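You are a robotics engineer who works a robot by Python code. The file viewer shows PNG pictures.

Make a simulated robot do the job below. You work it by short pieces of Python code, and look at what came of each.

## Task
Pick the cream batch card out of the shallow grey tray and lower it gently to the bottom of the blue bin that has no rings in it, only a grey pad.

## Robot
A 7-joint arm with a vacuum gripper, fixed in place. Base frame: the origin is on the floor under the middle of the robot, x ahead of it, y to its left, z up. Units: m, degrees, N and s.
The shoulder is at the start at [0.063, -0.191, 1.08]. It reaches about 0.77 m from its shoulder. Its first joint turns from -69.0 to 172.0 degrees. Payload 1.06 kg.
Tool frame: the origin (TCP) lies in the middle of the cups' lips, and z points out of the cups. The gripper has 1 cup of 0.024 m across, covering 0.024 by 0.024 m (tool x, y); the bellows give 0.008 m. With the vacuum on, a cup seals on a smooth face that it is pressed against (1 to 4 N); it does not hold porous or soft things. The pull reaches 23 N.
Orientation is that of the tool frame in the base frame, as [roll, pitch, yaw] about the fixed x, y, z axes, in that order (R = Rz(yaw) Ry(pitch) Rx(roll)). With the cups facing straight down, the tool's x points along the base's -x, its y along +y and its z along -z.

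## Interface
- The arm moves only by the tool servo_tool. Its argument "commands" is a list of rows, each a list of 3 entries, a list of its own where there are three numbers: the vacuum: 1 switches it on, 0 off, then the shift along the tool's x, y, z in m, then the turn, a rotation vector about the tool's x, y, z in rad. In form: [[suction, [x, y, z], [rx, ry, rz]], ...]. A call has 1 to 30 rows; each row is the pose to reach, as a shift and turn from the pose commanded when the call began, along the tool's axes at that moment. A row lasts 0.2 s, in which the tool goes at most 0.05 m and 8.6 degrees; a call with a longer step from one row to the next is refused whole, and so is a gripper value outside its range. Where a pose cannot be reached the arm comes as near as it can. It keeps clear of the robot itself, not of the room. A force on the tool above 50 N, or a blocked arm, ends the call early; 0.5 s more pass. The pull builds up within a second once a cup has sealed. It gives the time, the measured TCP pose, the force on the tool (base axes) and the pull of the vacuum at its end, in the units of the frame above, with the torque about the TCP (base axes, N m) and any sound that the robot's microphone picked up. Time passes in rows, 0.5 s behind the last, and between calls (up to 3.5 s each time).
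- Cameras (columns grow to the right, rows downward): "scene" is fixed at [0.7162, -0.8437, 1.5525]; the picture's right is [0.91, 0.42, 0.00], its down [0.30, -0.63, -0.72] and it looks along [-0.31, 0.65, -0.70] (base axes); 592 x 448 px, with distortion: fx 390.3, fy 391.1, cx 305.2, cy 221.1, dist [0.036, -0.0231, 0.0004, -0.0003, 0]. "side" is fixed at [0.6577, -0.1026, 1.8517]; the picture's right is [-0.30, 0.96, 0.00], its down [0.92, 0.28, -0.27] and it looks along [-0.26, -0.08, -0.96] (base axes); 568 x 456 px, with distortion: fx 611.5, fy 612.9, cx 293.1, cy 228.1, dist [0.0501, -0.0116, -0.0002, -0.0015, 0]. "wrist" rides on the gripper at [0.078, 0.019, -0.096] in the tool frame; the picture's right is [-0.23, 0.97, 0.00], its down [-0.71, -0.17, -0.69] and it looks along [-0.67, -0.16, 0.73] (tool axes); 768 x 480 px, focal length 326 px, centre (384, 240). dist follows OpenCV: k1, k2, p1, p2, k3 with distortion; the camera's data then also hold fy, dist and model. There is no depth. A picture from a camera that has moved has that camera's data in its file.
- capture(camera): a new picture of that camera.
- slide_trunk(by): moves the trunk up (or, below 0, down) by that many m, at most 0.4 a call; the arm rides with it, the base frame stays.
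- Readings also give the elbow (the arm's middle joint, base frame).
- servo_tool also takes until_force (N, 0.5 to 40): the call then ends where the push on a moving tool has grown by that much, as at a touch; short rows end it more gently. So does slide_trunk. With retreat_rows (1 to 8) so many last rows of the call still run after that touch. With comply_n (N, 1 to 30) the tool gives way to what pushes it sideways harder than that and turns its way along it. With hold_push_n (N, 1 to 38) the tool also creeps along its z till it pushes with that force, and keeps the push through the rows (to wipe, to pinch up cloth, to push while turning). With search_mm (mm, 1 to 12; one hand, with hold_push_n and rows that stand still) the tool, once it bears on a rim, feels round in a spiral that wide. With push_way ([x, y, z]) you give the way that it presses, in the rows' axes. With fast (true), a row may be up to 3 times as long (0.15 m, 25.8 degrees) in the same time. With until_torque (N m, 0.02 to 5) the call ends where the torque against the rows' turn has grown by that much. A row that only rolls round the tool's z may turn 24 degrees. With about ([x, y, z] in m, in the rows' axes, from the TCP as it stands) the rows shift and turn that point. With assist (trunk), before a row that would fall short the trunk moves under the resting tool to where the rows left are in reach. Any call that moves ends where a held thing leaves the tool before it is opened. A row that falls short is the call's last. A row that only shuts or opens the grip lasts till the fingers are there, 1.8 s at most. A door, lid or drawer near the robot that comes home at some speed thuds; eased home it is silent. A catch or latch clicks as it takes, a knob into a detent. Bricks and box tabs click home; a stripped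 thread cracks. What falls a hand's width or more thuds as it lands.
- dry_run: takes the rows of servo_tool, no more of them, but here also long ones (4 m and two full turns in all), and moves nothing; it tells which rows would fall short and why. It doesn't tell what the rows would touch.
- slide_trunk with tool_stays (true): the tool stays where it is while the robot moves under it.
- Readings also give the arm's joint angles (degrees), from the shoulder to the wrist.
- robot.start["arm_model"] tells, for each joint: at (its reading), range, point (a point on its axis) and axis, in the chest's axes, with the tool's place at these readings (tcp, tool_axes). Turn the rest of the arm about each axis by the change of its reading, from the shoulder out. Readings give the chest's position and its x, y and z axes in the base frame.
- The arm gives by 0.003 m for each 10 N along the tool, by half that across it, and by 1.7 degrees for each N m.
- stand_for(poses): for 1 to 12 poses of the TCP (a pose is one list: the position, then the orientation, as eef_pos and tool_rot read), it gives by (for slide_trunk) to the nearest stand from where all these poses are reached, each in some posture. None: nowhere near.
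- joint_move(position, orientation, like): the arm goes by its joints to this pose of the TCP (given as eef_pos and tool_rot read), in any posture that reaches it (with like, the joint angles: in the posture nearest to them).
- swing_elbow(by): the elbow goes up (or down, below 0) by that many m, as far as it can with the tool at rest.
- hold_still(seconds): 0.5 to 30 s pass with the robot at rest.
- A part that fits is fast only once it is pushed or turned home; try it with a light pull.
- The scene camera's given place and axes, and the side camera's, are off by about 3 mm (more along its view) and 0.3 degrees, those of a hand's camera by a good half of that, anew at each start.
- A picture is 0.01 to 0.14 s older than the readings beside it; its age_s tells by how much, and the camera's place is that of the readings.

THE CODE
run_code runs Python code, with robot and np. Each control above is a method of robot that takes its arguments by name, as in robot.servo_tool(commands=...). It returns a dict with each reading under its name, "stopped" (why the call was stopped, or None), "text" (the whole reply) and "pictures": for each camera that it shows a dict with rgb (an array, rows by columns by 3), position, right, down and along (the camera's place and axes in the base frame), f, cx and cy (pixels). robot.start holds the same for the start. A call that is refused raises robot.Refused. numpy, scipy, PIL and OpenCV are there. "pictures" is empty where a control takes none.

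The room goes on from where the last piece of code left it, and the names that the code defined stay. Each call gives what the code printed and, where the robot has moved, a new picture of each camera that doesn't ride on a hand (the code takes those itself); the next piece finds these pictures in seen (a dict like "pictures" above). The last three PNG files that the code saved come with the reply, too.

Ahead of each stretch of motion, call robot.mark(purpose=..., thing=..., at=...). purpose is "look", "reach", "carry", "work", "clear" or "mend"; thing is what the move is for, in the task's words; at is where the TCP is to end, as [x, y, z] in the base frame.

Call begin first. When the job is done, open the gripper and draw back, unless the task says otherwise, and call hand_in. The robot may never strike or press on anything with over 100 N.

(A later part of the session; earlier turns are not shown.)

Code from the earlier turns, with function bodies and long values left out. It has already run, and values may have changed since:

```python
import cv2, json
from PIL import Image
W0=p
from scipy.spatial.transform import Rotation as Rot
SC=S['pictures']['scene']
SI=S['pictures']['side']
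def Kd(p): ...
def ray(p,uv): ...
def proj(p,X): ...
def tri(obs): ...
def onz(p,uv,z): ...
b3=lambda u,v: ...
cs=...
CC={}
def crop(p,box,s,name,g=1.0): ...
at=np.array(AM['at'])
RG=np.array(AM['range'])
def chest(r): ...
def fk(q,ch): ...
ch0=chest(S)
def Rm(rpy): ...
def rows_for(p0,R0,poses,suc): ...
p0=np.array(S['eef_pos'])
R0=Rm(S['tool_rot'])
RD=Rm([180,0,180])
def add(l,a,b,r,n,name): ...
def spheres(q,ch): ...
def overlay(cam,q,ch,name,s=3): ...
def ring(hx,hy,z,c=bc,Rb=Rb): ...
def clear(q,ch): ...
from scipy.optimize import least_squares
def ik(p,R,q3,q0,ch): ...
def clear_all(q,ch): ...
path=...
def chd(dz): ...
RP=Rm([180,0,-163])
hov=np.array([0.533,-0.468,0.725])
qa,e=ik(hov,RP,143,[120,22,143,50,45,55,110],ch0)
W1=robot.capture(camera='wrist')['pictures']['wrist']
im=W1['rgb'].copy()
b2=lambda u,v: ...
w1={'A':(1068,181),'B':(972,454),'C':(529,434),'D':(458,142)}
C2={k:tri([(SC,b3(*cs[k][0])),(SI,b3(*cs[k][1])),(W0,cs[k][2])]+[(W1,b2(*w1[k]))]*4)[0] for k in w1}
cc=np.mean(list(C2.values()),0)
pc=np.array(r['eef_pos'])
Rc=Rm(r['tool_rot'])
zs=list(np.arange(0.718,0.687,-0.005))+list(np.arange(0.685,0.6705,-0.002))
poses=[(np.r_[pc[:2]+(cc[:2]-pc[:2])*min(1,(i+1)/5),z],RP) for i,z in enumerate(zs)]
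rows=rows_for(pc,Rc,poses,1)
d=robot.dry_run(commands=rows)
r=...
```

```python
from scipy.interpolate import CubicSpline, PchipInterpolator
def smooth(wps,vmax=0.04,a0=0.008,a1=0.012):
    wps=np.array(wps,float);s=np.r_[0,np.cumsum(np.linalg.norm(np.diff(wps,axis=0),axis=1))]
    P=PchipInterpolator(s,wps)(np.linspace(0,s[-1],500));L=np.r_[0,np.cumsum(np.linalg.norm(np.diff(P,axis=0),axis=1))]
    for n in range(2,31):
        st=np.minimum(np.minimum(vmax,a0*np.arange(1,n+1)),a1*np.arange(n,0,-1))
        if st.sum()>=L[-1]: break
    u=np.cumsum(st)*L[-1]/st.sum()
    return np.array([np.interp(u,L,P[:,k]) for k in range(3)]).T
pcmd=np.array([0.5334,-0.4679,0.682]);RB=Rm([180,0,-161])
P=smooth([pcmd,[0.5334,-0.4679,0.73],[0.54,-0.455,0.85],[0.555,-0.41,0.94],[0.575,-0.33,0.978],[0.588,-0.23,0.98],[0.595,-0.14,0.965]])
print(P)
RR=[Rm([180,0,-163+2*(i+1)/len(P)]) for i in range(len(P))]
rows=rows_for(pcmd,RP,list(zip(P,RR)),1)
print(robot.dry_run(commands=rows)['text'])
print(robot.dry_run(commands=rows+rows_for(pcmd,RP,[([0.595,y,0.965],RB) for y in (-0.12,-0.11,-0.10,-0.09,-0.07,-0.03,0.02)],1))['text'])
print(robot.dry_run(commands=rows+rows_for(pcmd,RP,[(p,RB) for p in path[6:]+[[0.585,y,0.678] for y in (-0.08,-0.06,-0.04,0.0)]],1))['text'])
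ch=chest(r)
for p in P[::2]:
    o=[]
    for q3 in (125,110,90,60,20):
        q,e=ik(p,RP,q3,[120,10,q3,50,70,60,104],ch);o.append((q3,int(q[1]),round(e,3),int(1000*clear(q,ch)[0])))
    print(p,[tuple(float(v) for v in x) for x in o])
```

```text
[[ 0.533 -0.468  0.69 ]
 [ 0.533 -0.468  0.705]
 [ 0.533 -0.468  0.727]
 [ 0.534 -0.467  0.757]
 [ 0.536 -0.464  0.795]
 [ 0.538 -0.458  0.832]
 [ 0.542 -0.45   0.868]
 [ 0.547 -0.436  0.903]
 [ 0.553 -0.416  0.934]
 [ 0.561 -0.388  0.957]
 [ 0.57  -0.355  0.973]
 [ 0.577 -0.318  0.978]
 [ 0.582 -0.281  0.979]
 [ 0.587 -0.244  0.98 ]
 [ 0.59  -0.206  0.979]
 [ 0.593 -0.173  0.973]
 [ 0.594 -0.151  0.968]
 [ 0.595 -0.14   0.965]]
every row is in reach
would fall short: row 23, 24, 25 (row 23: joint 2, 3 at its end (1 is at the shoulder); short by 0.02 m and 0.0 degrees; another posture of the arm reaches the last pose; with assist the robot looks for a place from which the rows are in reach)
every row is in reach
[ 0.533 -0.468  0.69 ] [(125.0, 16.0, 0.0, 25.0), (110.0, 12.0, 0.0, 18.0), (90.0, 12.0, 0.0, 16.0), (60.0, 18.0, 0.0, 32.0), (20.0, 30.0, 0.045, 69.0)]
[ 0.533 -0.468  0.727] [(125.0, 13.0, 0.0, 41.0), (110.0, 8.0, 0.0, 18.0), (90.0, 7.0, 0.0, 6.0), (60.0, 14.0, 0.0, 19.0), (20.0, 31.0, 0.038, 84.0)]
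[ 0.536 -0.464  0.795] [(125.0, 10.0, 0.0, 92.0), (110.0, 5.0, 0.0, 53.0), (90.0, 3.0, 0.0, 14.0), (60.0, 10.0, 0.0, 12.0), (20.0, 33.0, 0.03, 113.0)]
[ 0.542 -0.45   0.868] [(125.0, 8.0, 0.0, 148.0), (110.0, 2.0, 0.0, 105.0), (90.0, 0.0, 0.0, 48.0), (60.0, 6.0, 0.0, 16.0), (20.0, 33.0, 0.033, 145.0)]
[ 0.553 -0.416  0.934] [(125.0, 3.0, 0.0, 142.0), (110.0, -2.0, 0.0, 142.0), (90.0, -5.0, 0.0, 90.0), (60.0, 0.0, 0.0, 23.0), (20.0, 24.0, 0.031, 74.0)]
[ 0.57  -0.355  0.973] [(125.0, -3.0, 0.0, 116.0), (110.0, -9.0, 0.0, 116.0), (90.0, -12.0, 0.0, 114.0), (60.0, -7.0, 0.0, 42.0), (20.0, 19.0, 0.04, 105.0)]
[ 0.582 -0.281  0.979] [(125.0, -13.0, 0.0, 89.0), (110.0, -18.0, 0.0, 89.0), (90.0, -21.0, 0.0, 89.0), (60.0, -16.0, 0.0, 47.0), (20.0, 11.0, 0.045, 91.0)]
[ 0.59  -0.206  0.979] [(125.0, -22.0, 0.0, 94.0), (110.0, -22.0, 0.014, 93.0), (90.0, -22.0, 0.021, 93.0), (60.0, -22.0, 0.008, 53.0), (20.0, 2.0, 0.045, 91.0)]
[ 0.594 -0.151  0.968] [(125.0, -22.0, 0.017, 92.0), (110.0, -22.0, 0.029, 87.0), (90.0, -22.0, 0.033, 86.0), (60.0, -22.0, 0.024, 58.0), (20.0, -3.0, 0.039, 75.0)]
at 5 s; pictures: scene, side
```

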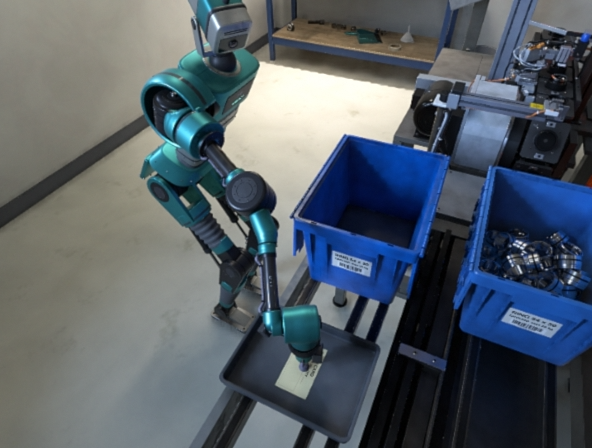

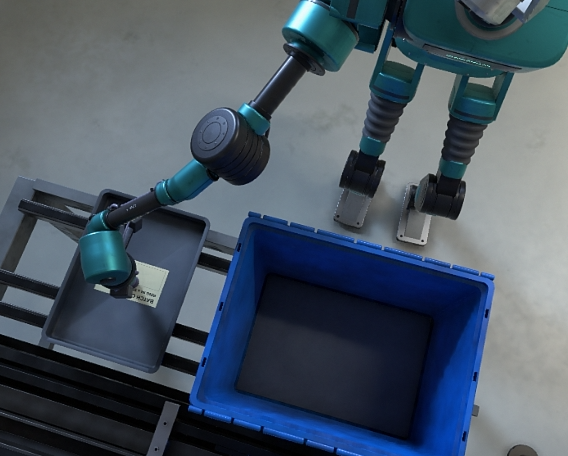

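```python
P=smooth([pcmd,[0.5334,-0.469,0.73],[0.54,-0.465,0.85],[0.555,-0.415,0.942],[0.575,-0.33,0.978],[0.588,-0.23,0.978],[0.593,-0.135,0.955]])
RR=[Rm([180,0,-163+2*(i+1)/len(P)]) for i in range(len(P))]
rows=rows_for(pcmd,RP,list(zip(P,RR)),1)
d=robot.dry_run(commands=rows+rows_for(pcmd,RP,[([0.595,0.0,0.965],RB)],1))['text'];print(len(rows),d)
if 'joint 2, 3' in d and 'row %d (' % (len(rows)+1) in d:
    robot.mark(purpose='carry',thing='cream batch card',at=[0.58,-0.10,0.683])
    r=robot.servo_tool(commands=rows);print(r['text'],r['stopped'])
    pcmd=P[-1]
    print(clear_all(r['joint angles'],chest(r)))
    W2=robot.capture(camera='wrist')['pictures']['wrist']
    Image.fromarray(W2['rgb']).resize((1536,960),Image.BICUBIC).save('w.png')
```

```text
18 would fall short: row 19 (row 19: joint 2, 3 at its end (1 is at the shoulder); short by 0.095 m and 0.0 degrees; another posture of the arm reaches the last pose; with assist the robot looks for a place from which the rows are in reach)
clock: 9.4
eef_pos: [0.5921, -0.1341, 0.9548]
tool_rot: [-179.7, 0.2, -161.2]
force: [0.5, 0.0, -0.8]
torque: [0.03, 0.01, -0.05]
pull: 8.1
joint angles: [149.5, -24.1, 139.6, 71.0, 49.0, 71.0, 134.4]
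elbow: [0.3146, -0.0843, 1.2104]
joints allow a turn about the tool's z of: [30.0, -310.0]
trunk travel left (down, up): [-0.375, 0.118]
chest position: [0.0447, -0.0009, 1.0888]
chest axes: [[0.8858, 0.0, -0.4641], [0.0, 1.0, 0.0], [0.4641, 0.0, 0.8858]] None
{}
at 9 s; pictures: scene, side, w.png
```

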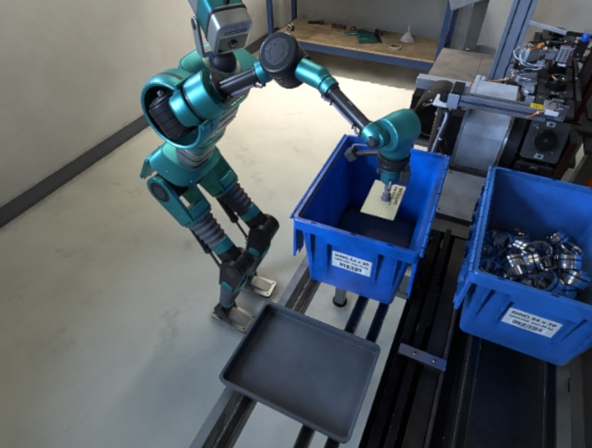

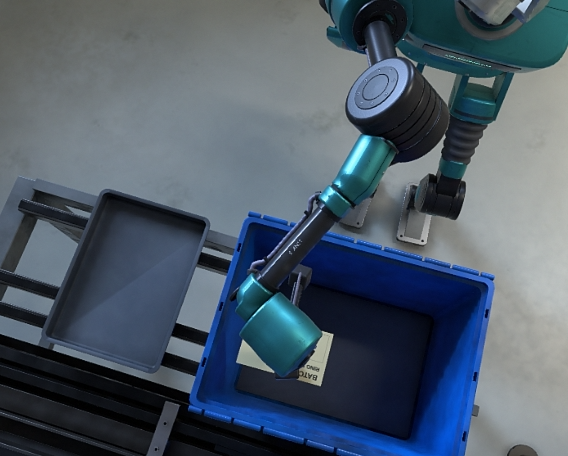

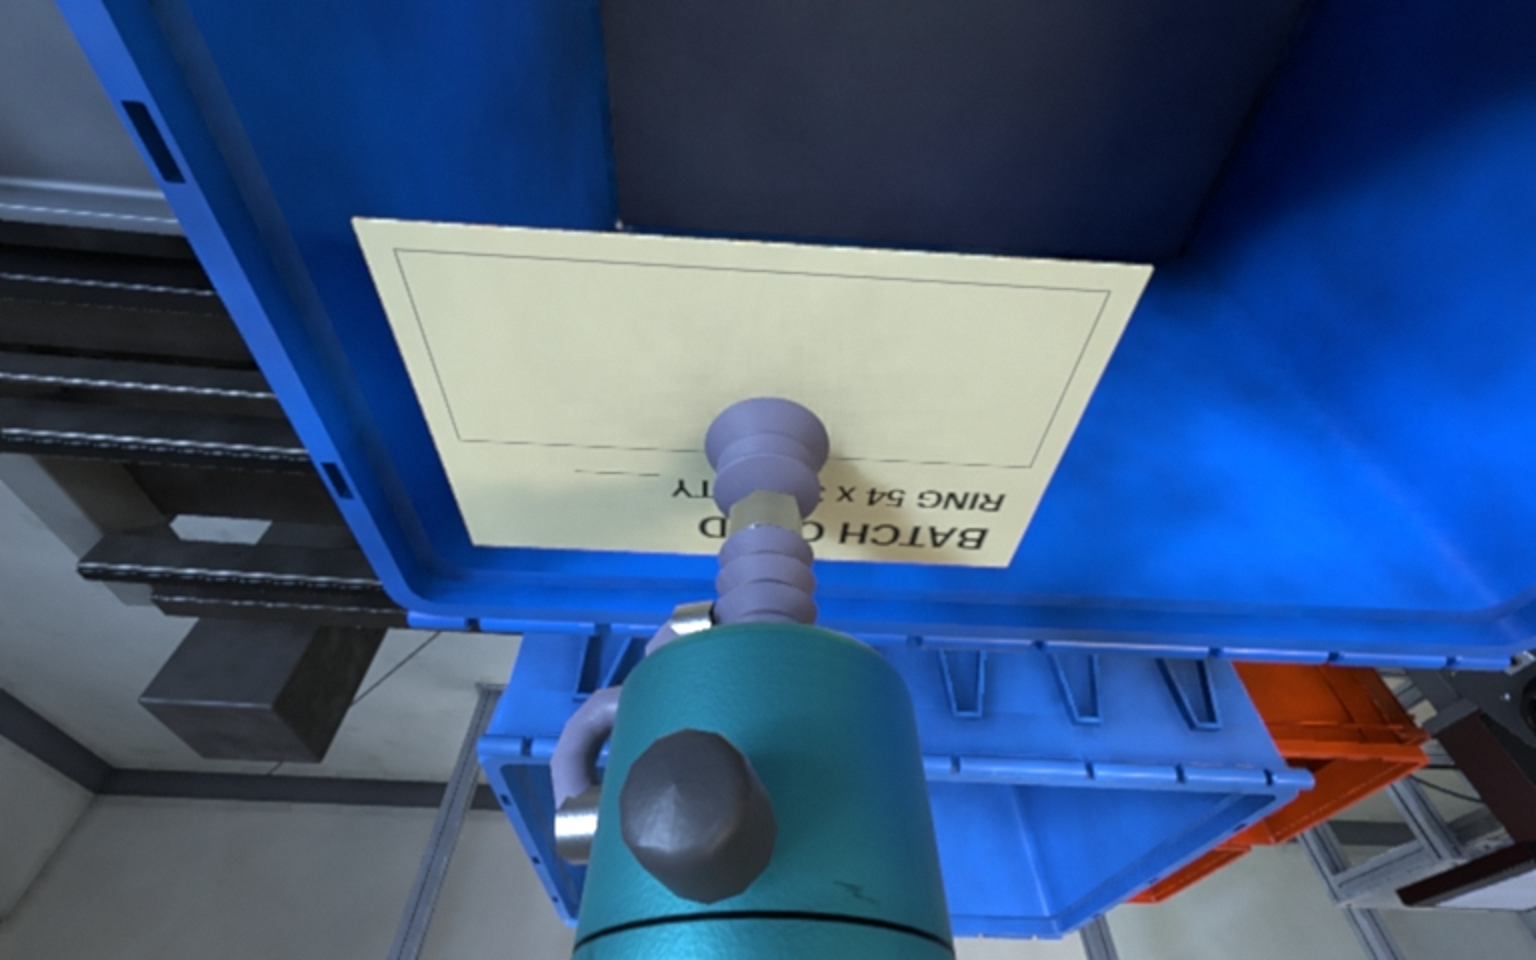

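```python
ch=chest(r);qn=np.array(r['joint angles'])
print(fk(qn,ch)[0],r['eef_pos'],fk(qn,ch)[2][3],r['elbow'])
RG2=RG.copy();RG2[:,0]-=1.2;RG2[:,1]+=1.2
def ik2(p,R,q2,q0,ch):
    idx=[0,2,3,4,5,6]
    def f(x):
        q=np.insert(x,1,q2);pp,RR=fk(q,ch)[:2]
        return np.r_[pp-p,0.3*Rot.from_matrix(RR@R.as_matrix().T).as_rotvec()]
    x0=np.clip(np.array(q0,float)[idx],RG2[idx,0]+.01,RG2[idx,1]-.01)
    s=least_squares(f,x0,bounds=(RG2[idx,0],RG2[idx,1]),max_nfev=60)
    return np.insert(s.x,1,q2),np.linalg.norm(s.fun)
for x in (0.565,0.572,0.58,0.588):
    for y in (-0.11,-0.10,-0.09,-0.08,-0.07):
        q,e=ik2(np.array([x,y,0.683]),RB,-24.1,[116,-24,142,57,53,45,140],ch)
        q_,e_=ik2(np.array([x,y,0.705]),RB,-24.1,[116,-24,142,57,53,45,140],ch)
        print(x,y,q.round(0),round(e,4),'|',q_[2].round(0),round(e_,4),clear_all(q,ch))
SC2=seen['scene'];SI2=seen['side']
crop(SC2,(230,10,460,260),5,'a.png',.7);crop(SI2,(200,30,480,410),4,'b.png',.7)
overlay(SI2,qn,ch,'c.png',2)
```

```text
[ 0.592 -0.136  0.955] [0.5921, -0.1341, 0.9548] [ 0.314 -0.086  1.21 ] [0.3146, -0.0843, 1.2104]
0.565 -0.11 [117. -24. 142.  65.  62.  44. 132.] 0.0 | 145.0 0.0 {'fore_teal': 21, 'fore_tube': 32, 'wrist': 23, 'cam': 21, 'box': 53}
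0.565 -0.1 [118. -24. 143.  64.  59.  44. 135.] 0.0 | 146.0 0.0 {'fore_teal': 22, 'fore_tube': 34, 'wrist': 31, 'cam': 21, 'box': 53}
0.565 -0.09 [118. -24. 145.  62.  57.  44. 137.] 0.0 | 148.0 0.0 {'fore_teal': 23, 'fore_tube': 35, 'wrist': 40, 'cam': 22, 'box': 53}
0.565 -0.08 [118. -24. 146.  61.  54.  44. 140.] 0.0 | 148.0 0.002 {'fore_teal': 23, 'fore_tube': 36, 'wrist': 49, 'cam': 22, 'box': 52}
0.565 -0.07 [117. -24. 147.  59.  52.  44. 143.] 0.0 | 148.0 0.0043 {'fore_teal': 24, 'fore_tube': 37, 'wrist': 58, 'cam': 22, 'box': 52}
0.572 -0.11 [115. -24. 138.  61.  63.  47. 133.] 0.0 | 142.0 0.0 {'elbow': 56, 'fore_teal': 19, 'fore_tube': 33, 'wrist': 22, 'cam': 28, 'box': 46}
0.572 -0.1 [116. -24. 140.  60.  61.  47. 136.] 0.0 | 144.0 0.0 {'elbow': 57, 'fore_teal': 20, 'fore_tube': 34, 'wrist': 31, 'cam': 28, 'box': 46}
0.572 -0.09 [116. -24. 141.  59.  58.  46. 138.] 0.0 | 145.0 0.0 {'elbow': 58, 'fore_teal': 21, 'fore_tube': 35, 'wrist': 39, 'cam': 29, 'box': 46}
0.572 -0.08 [116. -24. 142.  57.  56.  46. 141.] 0.0 | 146.0 0.0 {'elbow': 58, 'fore_teal': 21, 'fore_tube': 35, 'wrist': 48, 'cam': 29, 'box': 45}
0.572 -0.07 [115. -24. 143.  55.  53.  46. 144.] 0.0 | 148.0 0.0 {'elbow': 58, 'fore_teal': 22, 'fore_tube': 36, 'wrist': 57, 'cam': 29, 'box': 45}
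0.58 -0.11 [113. -24. 133.  57.  66.  50. 135.] 0.0 | 138.0 0.0 {'elbow': 46, 'fore_teal': 16, 'fore_tube': 30, 'wrist': 21, 'flange': 56, 'cam': 36, 'box': 38}
0.58 -0.1 [113. -24. 135.  56.  63.  50. 137.] 0.0 | 140.0 0.0 {'elbow': 47, 'fore_teal': 17, 'fore_tube': 31, 'wrist': 30, 'flange': 55, 'cam': 36, 'box': 38}
0.58 -0.09 [113. -24. 136.  55.  61.  50. 139.] 0.0 | 141.0 0.0 {'elbow': 48, 'fore_teal': 18, 'fore_tube': 32, 'wrist': 38, 'flange': 55, 'cam': 37, 'box': 38}
0.58 -0.08 [113. -24. 137.  53.  59.  50. 142.] 0.0 | 142.0 0.0 {'elbow': 48, 'fore_teal': 19, 'fore_tube': 33, 'wrist': 47, 'flange': 55, 'cam': 37, 'box': 37}
0.58 -0.07 [113. -24. 138.  51.  57.  50. 145.] 0.0 | 144.0 0.0 {'elbow': 47, 'fore_teal': 19, 'fore_tube': 33, 'wrist': 56, 'flange': 54, 'cam': 37, 'box': 37}
0.588 -0.11 [109. -24. 126.  53.  70.  54. 136.] 0.0 | 133.0 0.0 {'elbow': 35, 'fore_teal': 11, 'fore_tube': 26, 'wrist': 20, 'wrist2': 54, 'flange': 48, 'cam': 44, 'box': 30}
0.588 -0.1 [109. -24. 128.  52.  68.  54. 138.] 0.0 | 135.0 0.0 {'elbow': 36, 'fore_teal': 12, 'fore_tube': 28, 'wrist': 29, 'wrist2': 54, 'flange': 47, 'cam': 44, 'box': 30}
0.588 -0.09 [110. -24. 129.  50.  66.  54. 141.] 0.0 | 136.0 0.0 {'elbow': 36, 'fore_teal': 13, 'fore_tube': 29, 'wrist': 38, 'wrist2': 53, 'flange': 47, 'cam': 45, 'box': 30}
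0.588 -0.08 [109. -24. 130.  48.  64.  54. 143.] 0.0 | 137.0 0.0 {'elbow': 36, 'fore_teal': 13, 'fore_tube': 29, 'wrist': 47, 'wrist2': 53, 'flange': 47, 'cam': 45, 'box': 29}
0.588 -0.07 [109. -24. 130.  46.  62.  54. 145.] 0.0 | 138.0 0.0 {'elbow': 35, 'fore_teal': 13, 'fore_tube': 30, 'wrist': 48, 'wrist2': 53, 'flange': 46, 'cam': 45, 'box': 29}
at 9 s; pictures: a.png, b.png, c.png
```

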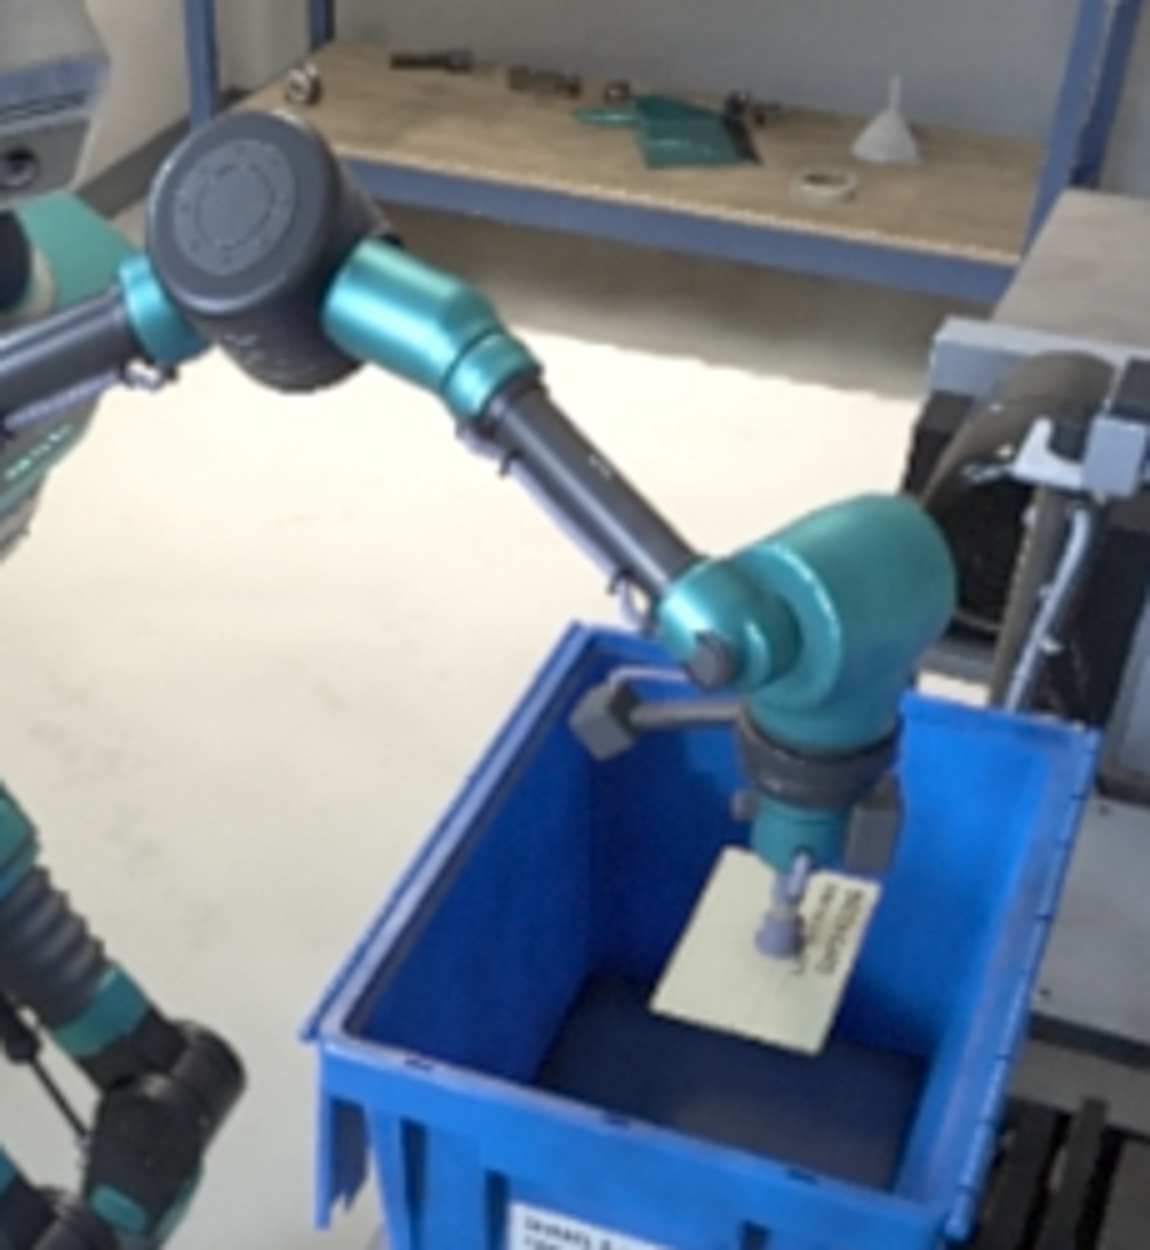

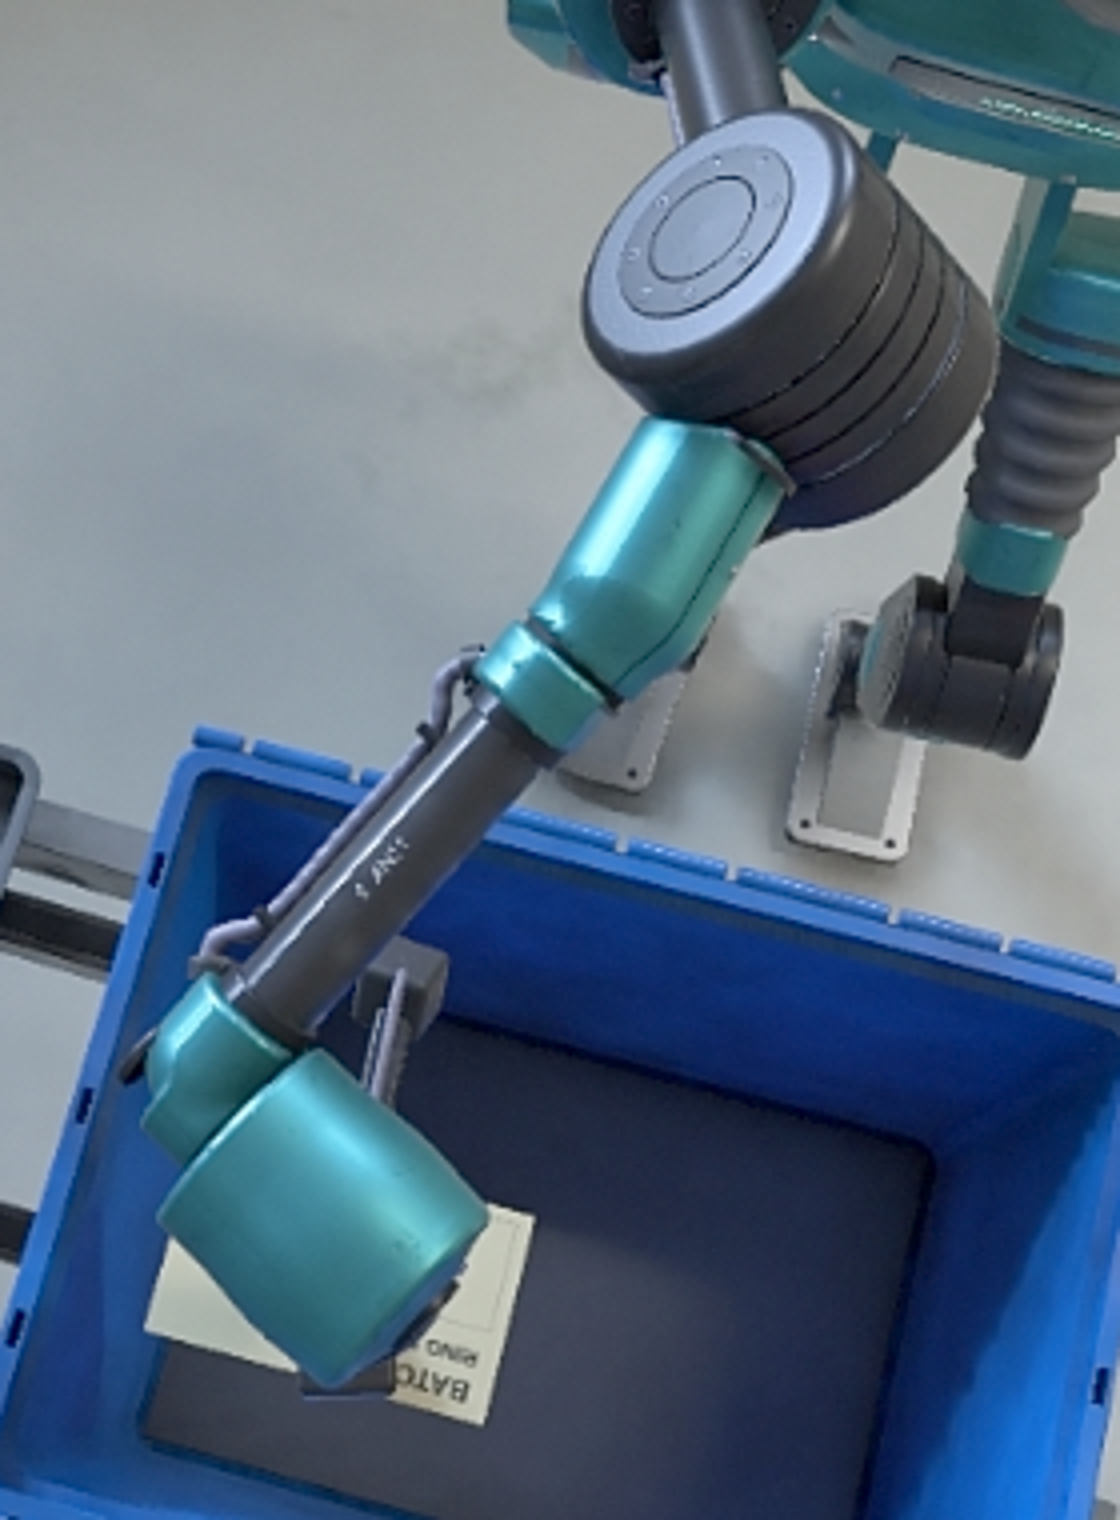

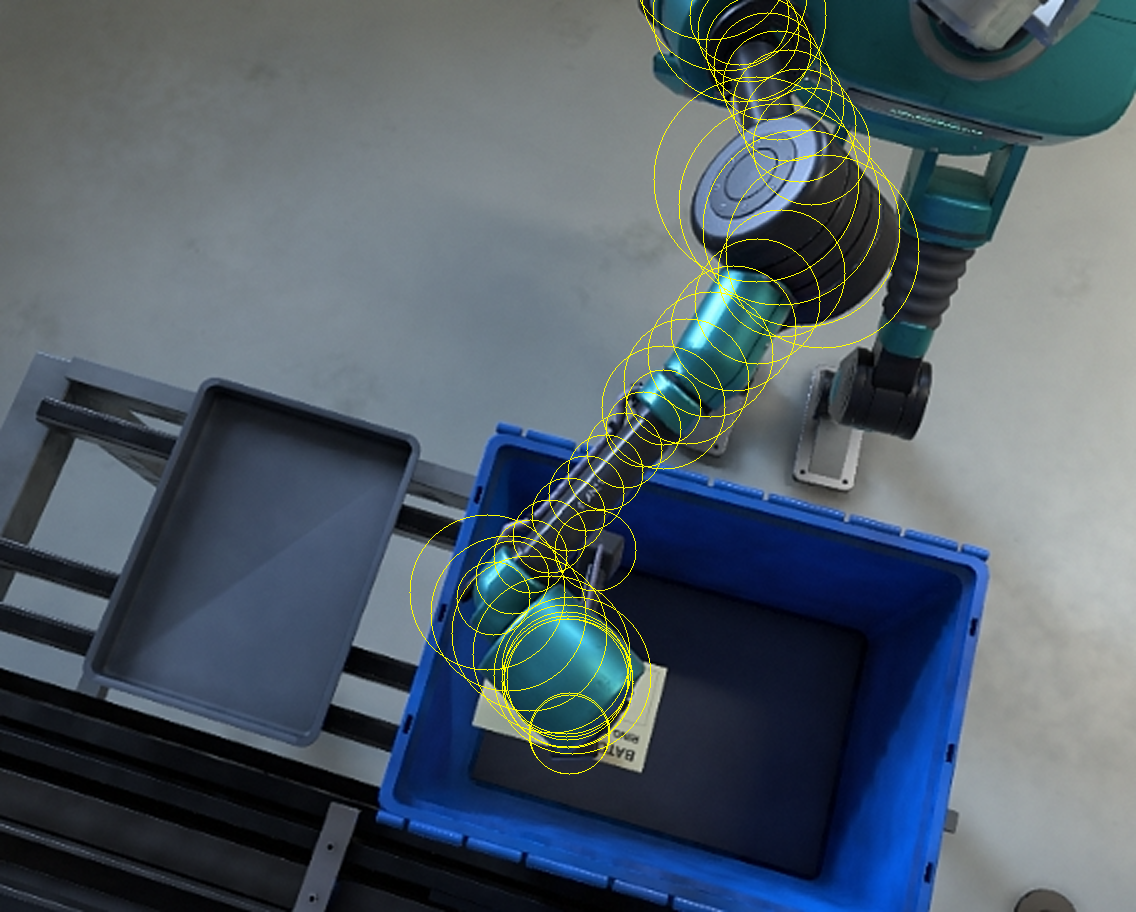

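```python
P=smooth([pcmd,[0.590,-0.134,0.87],[0.585,-0.126,0.79],[0.576,-0.107,0.73],[0.573,-0.099,0.703]],vmax=0.03,a0=0.008,a1=0.005)
q=qn;ok=True
for p in P:
    q,e=ik2(p,RB,-24.1,q,ch);print(p,q.round(0),round(e,4),clear_all(q,ch));ok&=(e<1e-3 and clear(q,ch)[0]>0.02)
rows=rows_for(pcmd,RB,[(p,RB) for p in P],1)
d=robot.dry_run(commands=rows+rows_for(pcmd,RB,[([0.572,-0.098,0.675],RB)],1))['text'];print(d,ok)
if ok and 'every' in d:
    r=robot.servo_tool(commands=rows);print(r['text'],r['stopped'])
    Pdown=np.vstack([pcmd,P]);pcmd=P[-1]
    print(clear_all(r['joint angles'],chest(r)))
    W3=robot.capture(camera='wrist')['pictures']['wrist']
    crop(W3,(0,0,768,480),2,'w.png',.8)
```

```text
[ 0.593 -0.135  0.947] [149. -24. 140.  71.  49.  70. 134.] 0.0 {}
[ 0.592 -0.135  0.932] [147. -24. 140.  72.  50.  68. 134.] 0.0 {}
[ 0.592 -0.135  0.91 ] [146. -24. 141.  73.  51.  65. 133.] 0.0 {}
[ 0.591 -0.134  0.881] [143. -24. 142.  73.  52.  62. 133.] 0.0 {'box': 51}
[ 0.589 -0.133  0.853] [140. -24. 142.  73.  53.  59. 132.] 0.0 {'box': 46}
[ 0.588 -0.131  0.825] [136. -24. 143.  73.  55.  56. 132.] 0.0 {'wrist': 54, 'cam': 56, 'box': 45}
[ 0.586 -0.127  0.797] [133. -24. 143.  72.  56.  54. 132.] 0.0 {'wrist': 35, 'cam': 51, 'box': 44}
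[ 0.582 -0.121  0.77 ] [129. -24. 143.  70.  57.  51. 132.] 0.0 {'fore_tube': 53, 'wrist': 25, 'cam': 46, 'box': 44}
[ 0.579 -0.113  0.748] [127. -24. 144.  69.  57.  49. 133.] 0.0 {'fore_tube': 54, 'wrist': 26, 'cam': 40, 'box': 46}
[ 0.576 -0.107  0.73 ] [124. -24. 144.  67.  57.  48. 134.] 0.0 {'fore_tube': 57, 'wrist': 29, 'cam': 36, 'box': 47}
[ 0.574 -0.103  0.717] [122. -24. 144.  65.  57.  47. 135.] 0.0 {'fore_teal': 49, 'fore_tube': 57, 'wrist': 31, 'cam': 34, 'box': 47}
[ 0.573 -0.1    0.708] [121. -24. 143.  64.  58.  47. 136.] 0.0 {'fore_teal': 41, 'fore_tube': 52, 'wrist': 33, 'cam': 32, 'box': 47}
[ 0.573 -0.099  0.703] [120. -24. 143.  63.  58.  46. 136.] 0.0 {'fore_teal': 37, 'fore_tube': 48, 'wrist': 33, 'cam': 31, 'box': 47}
every row is in reach True
clock: 12.2
eef_pos: [0.5727, -0.0979, 0.7025]
tool_rot: [-179.8, 0.2, -160.7]
force: [-1.5, 0.3, 0.4]
torque: [0.05, 0.01, 0.02]
pull: 7.8
joint angles: [120.1, -23.8, 144.0, 63.5, 56.9, 45.6, 135.9]
elbow: [0.3448, -0.0869, 1.069]
joints allow a turn about the tool's z of: [30.0, -310.0]
trunk travel left (down, up): [-0.375, 0.118]
chest position: [0.0447, -0.0009, 1.0889]
chest axes: [[0.8859, 0.0, -0.4639], [0.0, 1.0, 0.0], [0.4639, 0.0, 0.8859]] None
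{'fore_teal': 38, 'fore_tube': 49, 'wrist': 33, 'cam': 30, 'box': 47}
at 12 s; pictures: scene, side, w.png
```

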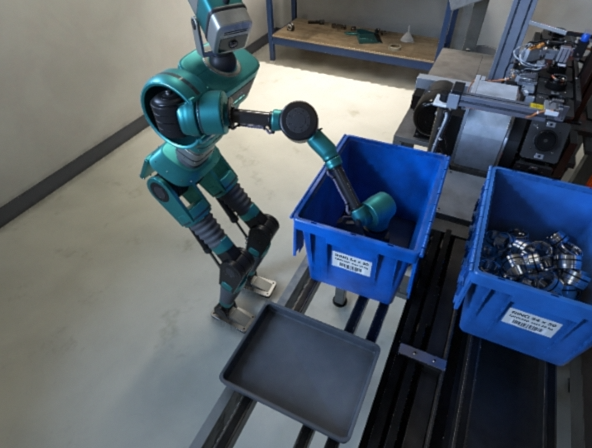

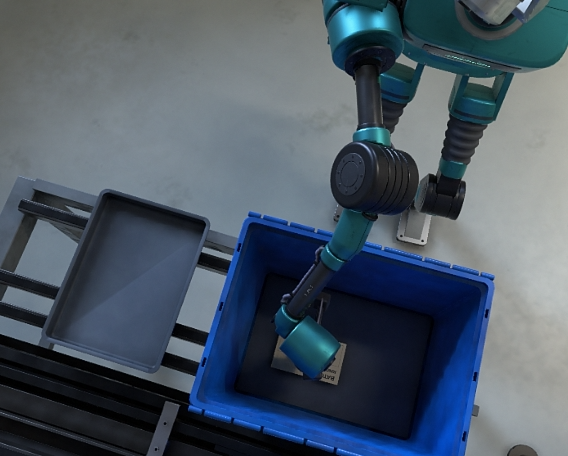

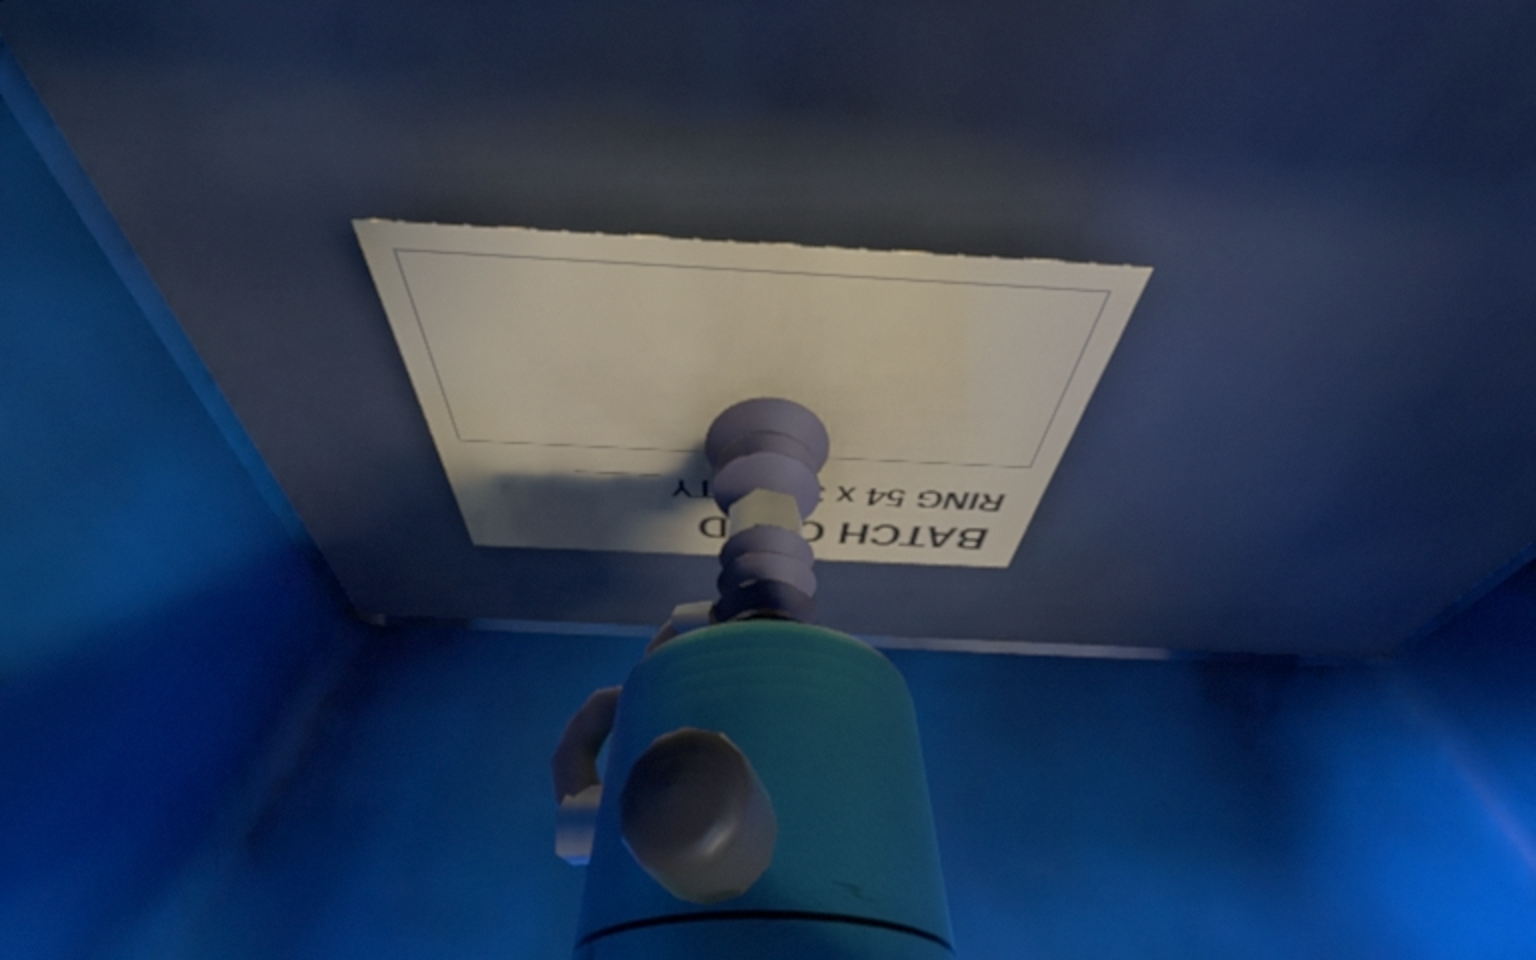

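```python
sb=lambda u,v:((u+.5)/4-.5+180,(v+.5)/4-.5+200)
print('pad corner',tri([(W3,b2(358,613)),(SI,sb(222,758))]))
zs=[0.700,0.697,0.694,0.691]+list(np.arange(0.689,0.6725,-0.002))
rows=rows_for(pcmd,RB,[([pcmd[0],pcmd[1],z],RB) for z in zs],1)
r=robot.servo_tool(commands=rows,until_force=2.5);print(r['text'])
print(clear_all(r['joint angles'],chest(r)))
W4=robot.capture(camera='wrist')['pictures']['wrist']
crop(W4,(0,0,768,480),2,'w.png',.8)
```

```text
pad corner (array([ 0.669, -0.212,  0.682]), [np.float64(1.5), np.float64(1.5)])
clock: 14.2
eef_pos: [0.5722, -0.1001, 0.688]
tool_rot: [-179.8, 0.2, -160.7]
force: [-0.8, 0.0, 1.4]
torque: [0.0, 0.01, -0.02]
pull: 7.8
joint angles: [117.4, -22.2, 144.3, 60.2, 55.4, 44.8, 137.4]
elbow: [0.3478, -0.0934, 1.0549]
joints allow a turn about the tool's z of: [30.0, -310.0]
trunk travel left (down, up): [-0.375, 0.117]
chest position: [0.0451, -0.0009, 1.0898]
chest axes: [[0.8866, 0.0, -0.4625], [0.0, 1.0, 0.0], [0.4625, 0.0, 0.8866]]
stopped in row 8: the force on the tool changed by as much as was asked; the commanded pose now lies on the row's line, as far along as the tool got
{'fore_teal': 28, 'fore_tube': 41, 'wrist': 30, 'cam': 30, 'box': 45}
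at 14 s; pictures: scene, side, w.png
```

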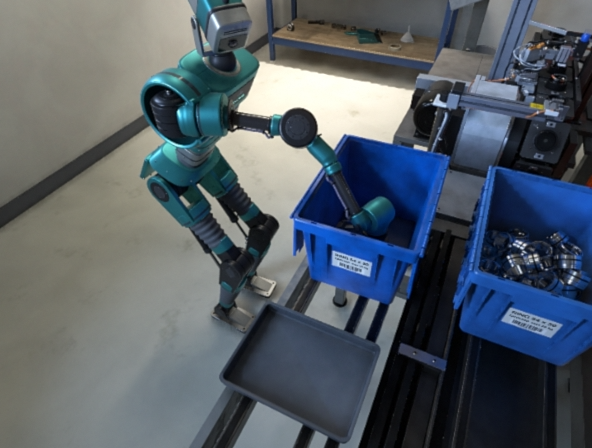

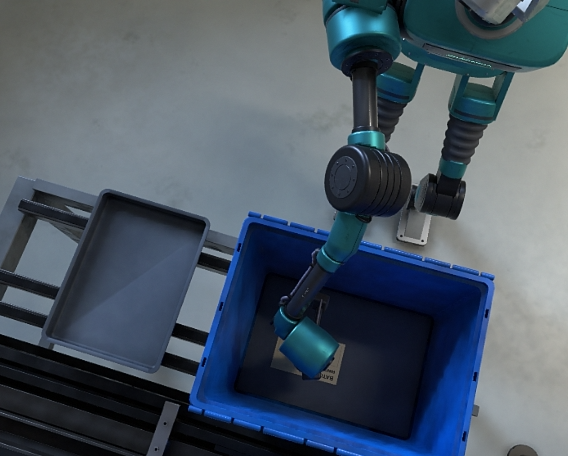

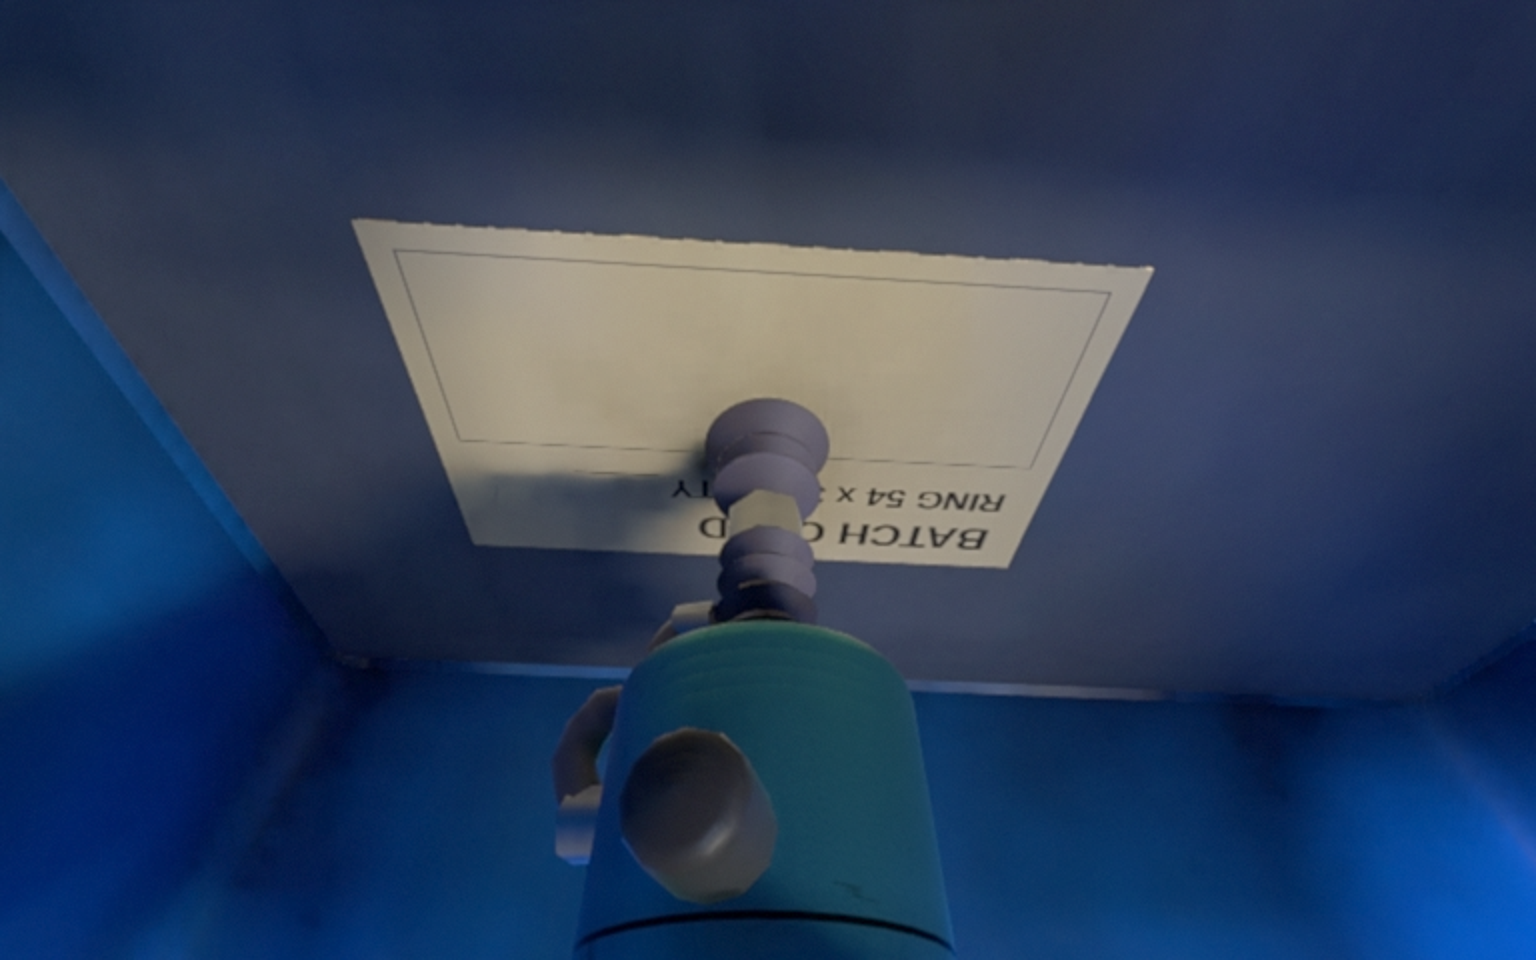

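```python
h=robot.hold_still(seconds=0.6);print(h['text'])
pcmd=np.array([0.573,-0.099,0.688])
Pup=smooth([pcmd,[0.5735,-0.100,0.705],[0.577,-0.109,0.735],[0.585,-0.126,0.79],[0.590,-0.135,0.87],[0.590,-0.145,0.955],[0.585,-0.165,1.02]],vmax=0.04,a0=0.006,a1=0.012)
rows=[[0,[0,0,0],[0,0,0]]]*3+rows_for(pcmd,RB,[(p,RB) for p in Pup],0)
print(len(rows),robot.dry_run(commands=rows)['text'])
q=np.array(h['joint angles'])
for p in Pup:
    q,e=ik2(p,RB,-24.1,q,ch);print(p,q.round(0),round(e,4),clear_all(q,ch))
```

```text
clock: 14.8
eef_pos: [0.5724, -0.0974, 0.6892]
tool_rot: [-179.8, 0.2, -160.7]
force: [-0.4, -0.7, -0.4]
mean force: [0.08, 0.11, 0.14]
torque: [0.0, 0.0, 0.03]
pull: 7.7
joint angles: [117.4, -22.4, 144.3, 60.4, 55.5, 44.7, 137.4]
elbow: [0.3466, -0.091, 1.0574]
trunk travel left (down, up): [-0.375, 0.117]
chest position: [0.0451, -0.0009, 1.0898]
chest axes: [[0.8866, 0.0, -0.4625], [0.0, 1.0, 0.0], [0.4625, 0.0, 0.8866]]
16 every row is in reach
[ 0.573 -0.099  0.694] [118. -24. 141.  62.  59.  47. 136.] 0.0 {'fore_teal': 29, 'fore_tube': 41, 'wrist': 32, 'cam': 30, 'box': 46}
[ 0.574 -0.1    0.705] [120. -24. 143.  64.  58.  47. 136.] 0.0 {'fore_teal': 39, 'fore_tube': 50, 'wrist': 33, 'cam': 32, 'box': 47}
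[ 0.575 -0.104  0.722] [123. -24. 144.  66.  57.  47. 135.] 0.0 {'fore_teal': 53, 'fore_tube': 59, 'wrist': 30, 'cam': 35, 'box': 47}
[ 0.578 -0.112  0.743] [126. -24. 144.  68.  57.  49. 134.] 0.0 {'fore_tube': 54, 'wrist': 26, 'cam': 39, 'box': 46}
[ 0.582 -0.121  0.77 ] [130. -24. 143.  70.  57.  51. 132.] 0.0 {'fore_tube': 53, 'wrist': 25, 'cam': 46, 'box': 44}
[ 0.586 -0.128  0.803] [134. -24. 143.  72.  56.  54. 132.] 0.0 {'wrist': 39, 'cam': 52, 'box': 44}
[ 0.589 -0.132  0.841] [138. -24. 142.  73.  54.  58. 132.] 0.0 {'box': 45}
[ 0.59  -0.136  0.879] [143. -24. 142.  74.  52.  62. 132.] 0.0 {'box': 51}
[ 0.59  -0.14   0.917] [146. -24. 141.  73.  51.  66. 132.] 0.0 {}
[ 0.59  -0.145  0.955] [149. -24. 138.  72.  50.  71. 132.] 0.0 {}
[ 0.588 -0.153  0.988] [151. -24. 135.  71.  51.  76. 131.] 0.0 {}
[ 0.586 -0.161  1.009] [152. -24. 132.  71.  51.  79. 130.] 0.0 {}
[ 0.585 -0.165  1.02 ] [153. -24. 130.  70.  52.  81. 129.] 0.0 {}
at 15 s; pictures: scene, side
```

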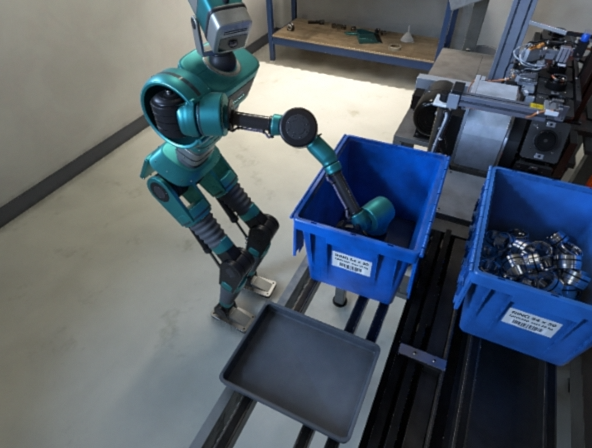

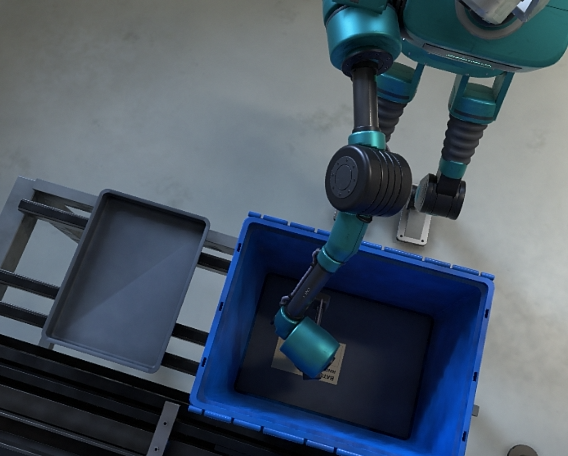

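```python
r=robot.servo_tool(commands=[[1,[0,0,0.001*i],[0,0,0]] for i in range(1,12)],until_force=3.0);print(r['text'])
print(clear_all(r['joint angles'],chest(r)))
W5=robot.capture(camera='wrist')['pictures']['wrist']
crop(W5,(0,0,768,480),2,'w.png',.8)
```

```text
clock: 16.0
eef_pos: [0.5725, -0.0972, 0.6891]
tool_rot: [-179.8, 0.2, -160.7]
force: [0.7, 0.8, -0.6]
torque: [-0.01, 0.03, -0.01]
pull: 7.9
joint angles: [117.4, -22.4, 144.3, 60.3, 55.5, 44.8, 137.4]
elbow: [0.349, -0.0924, 1.0549]
joints allow a turn about the tool's z of: [30.0, -310.0]
trunk travel left (down, up): [-0.375, 0.117]
chest position: [0.0451, -0.0009, 1.0898]
chest axes: [[0.8866, 0.0, -0.4626], [0.0, 1.0, 0.0], [0.4626, 0.0, 0.8866]]
stopped in row 3: the force on the tool changed by as much as was asked; the commanded pose now lies on the row's line, as far along as the tool got
{'fore_teal': 28, 'fore_tube': 41, 'wrist': 31, 'cam': 29, 'box': 46}
at 16 s; pictures: scene, side, w.png
```

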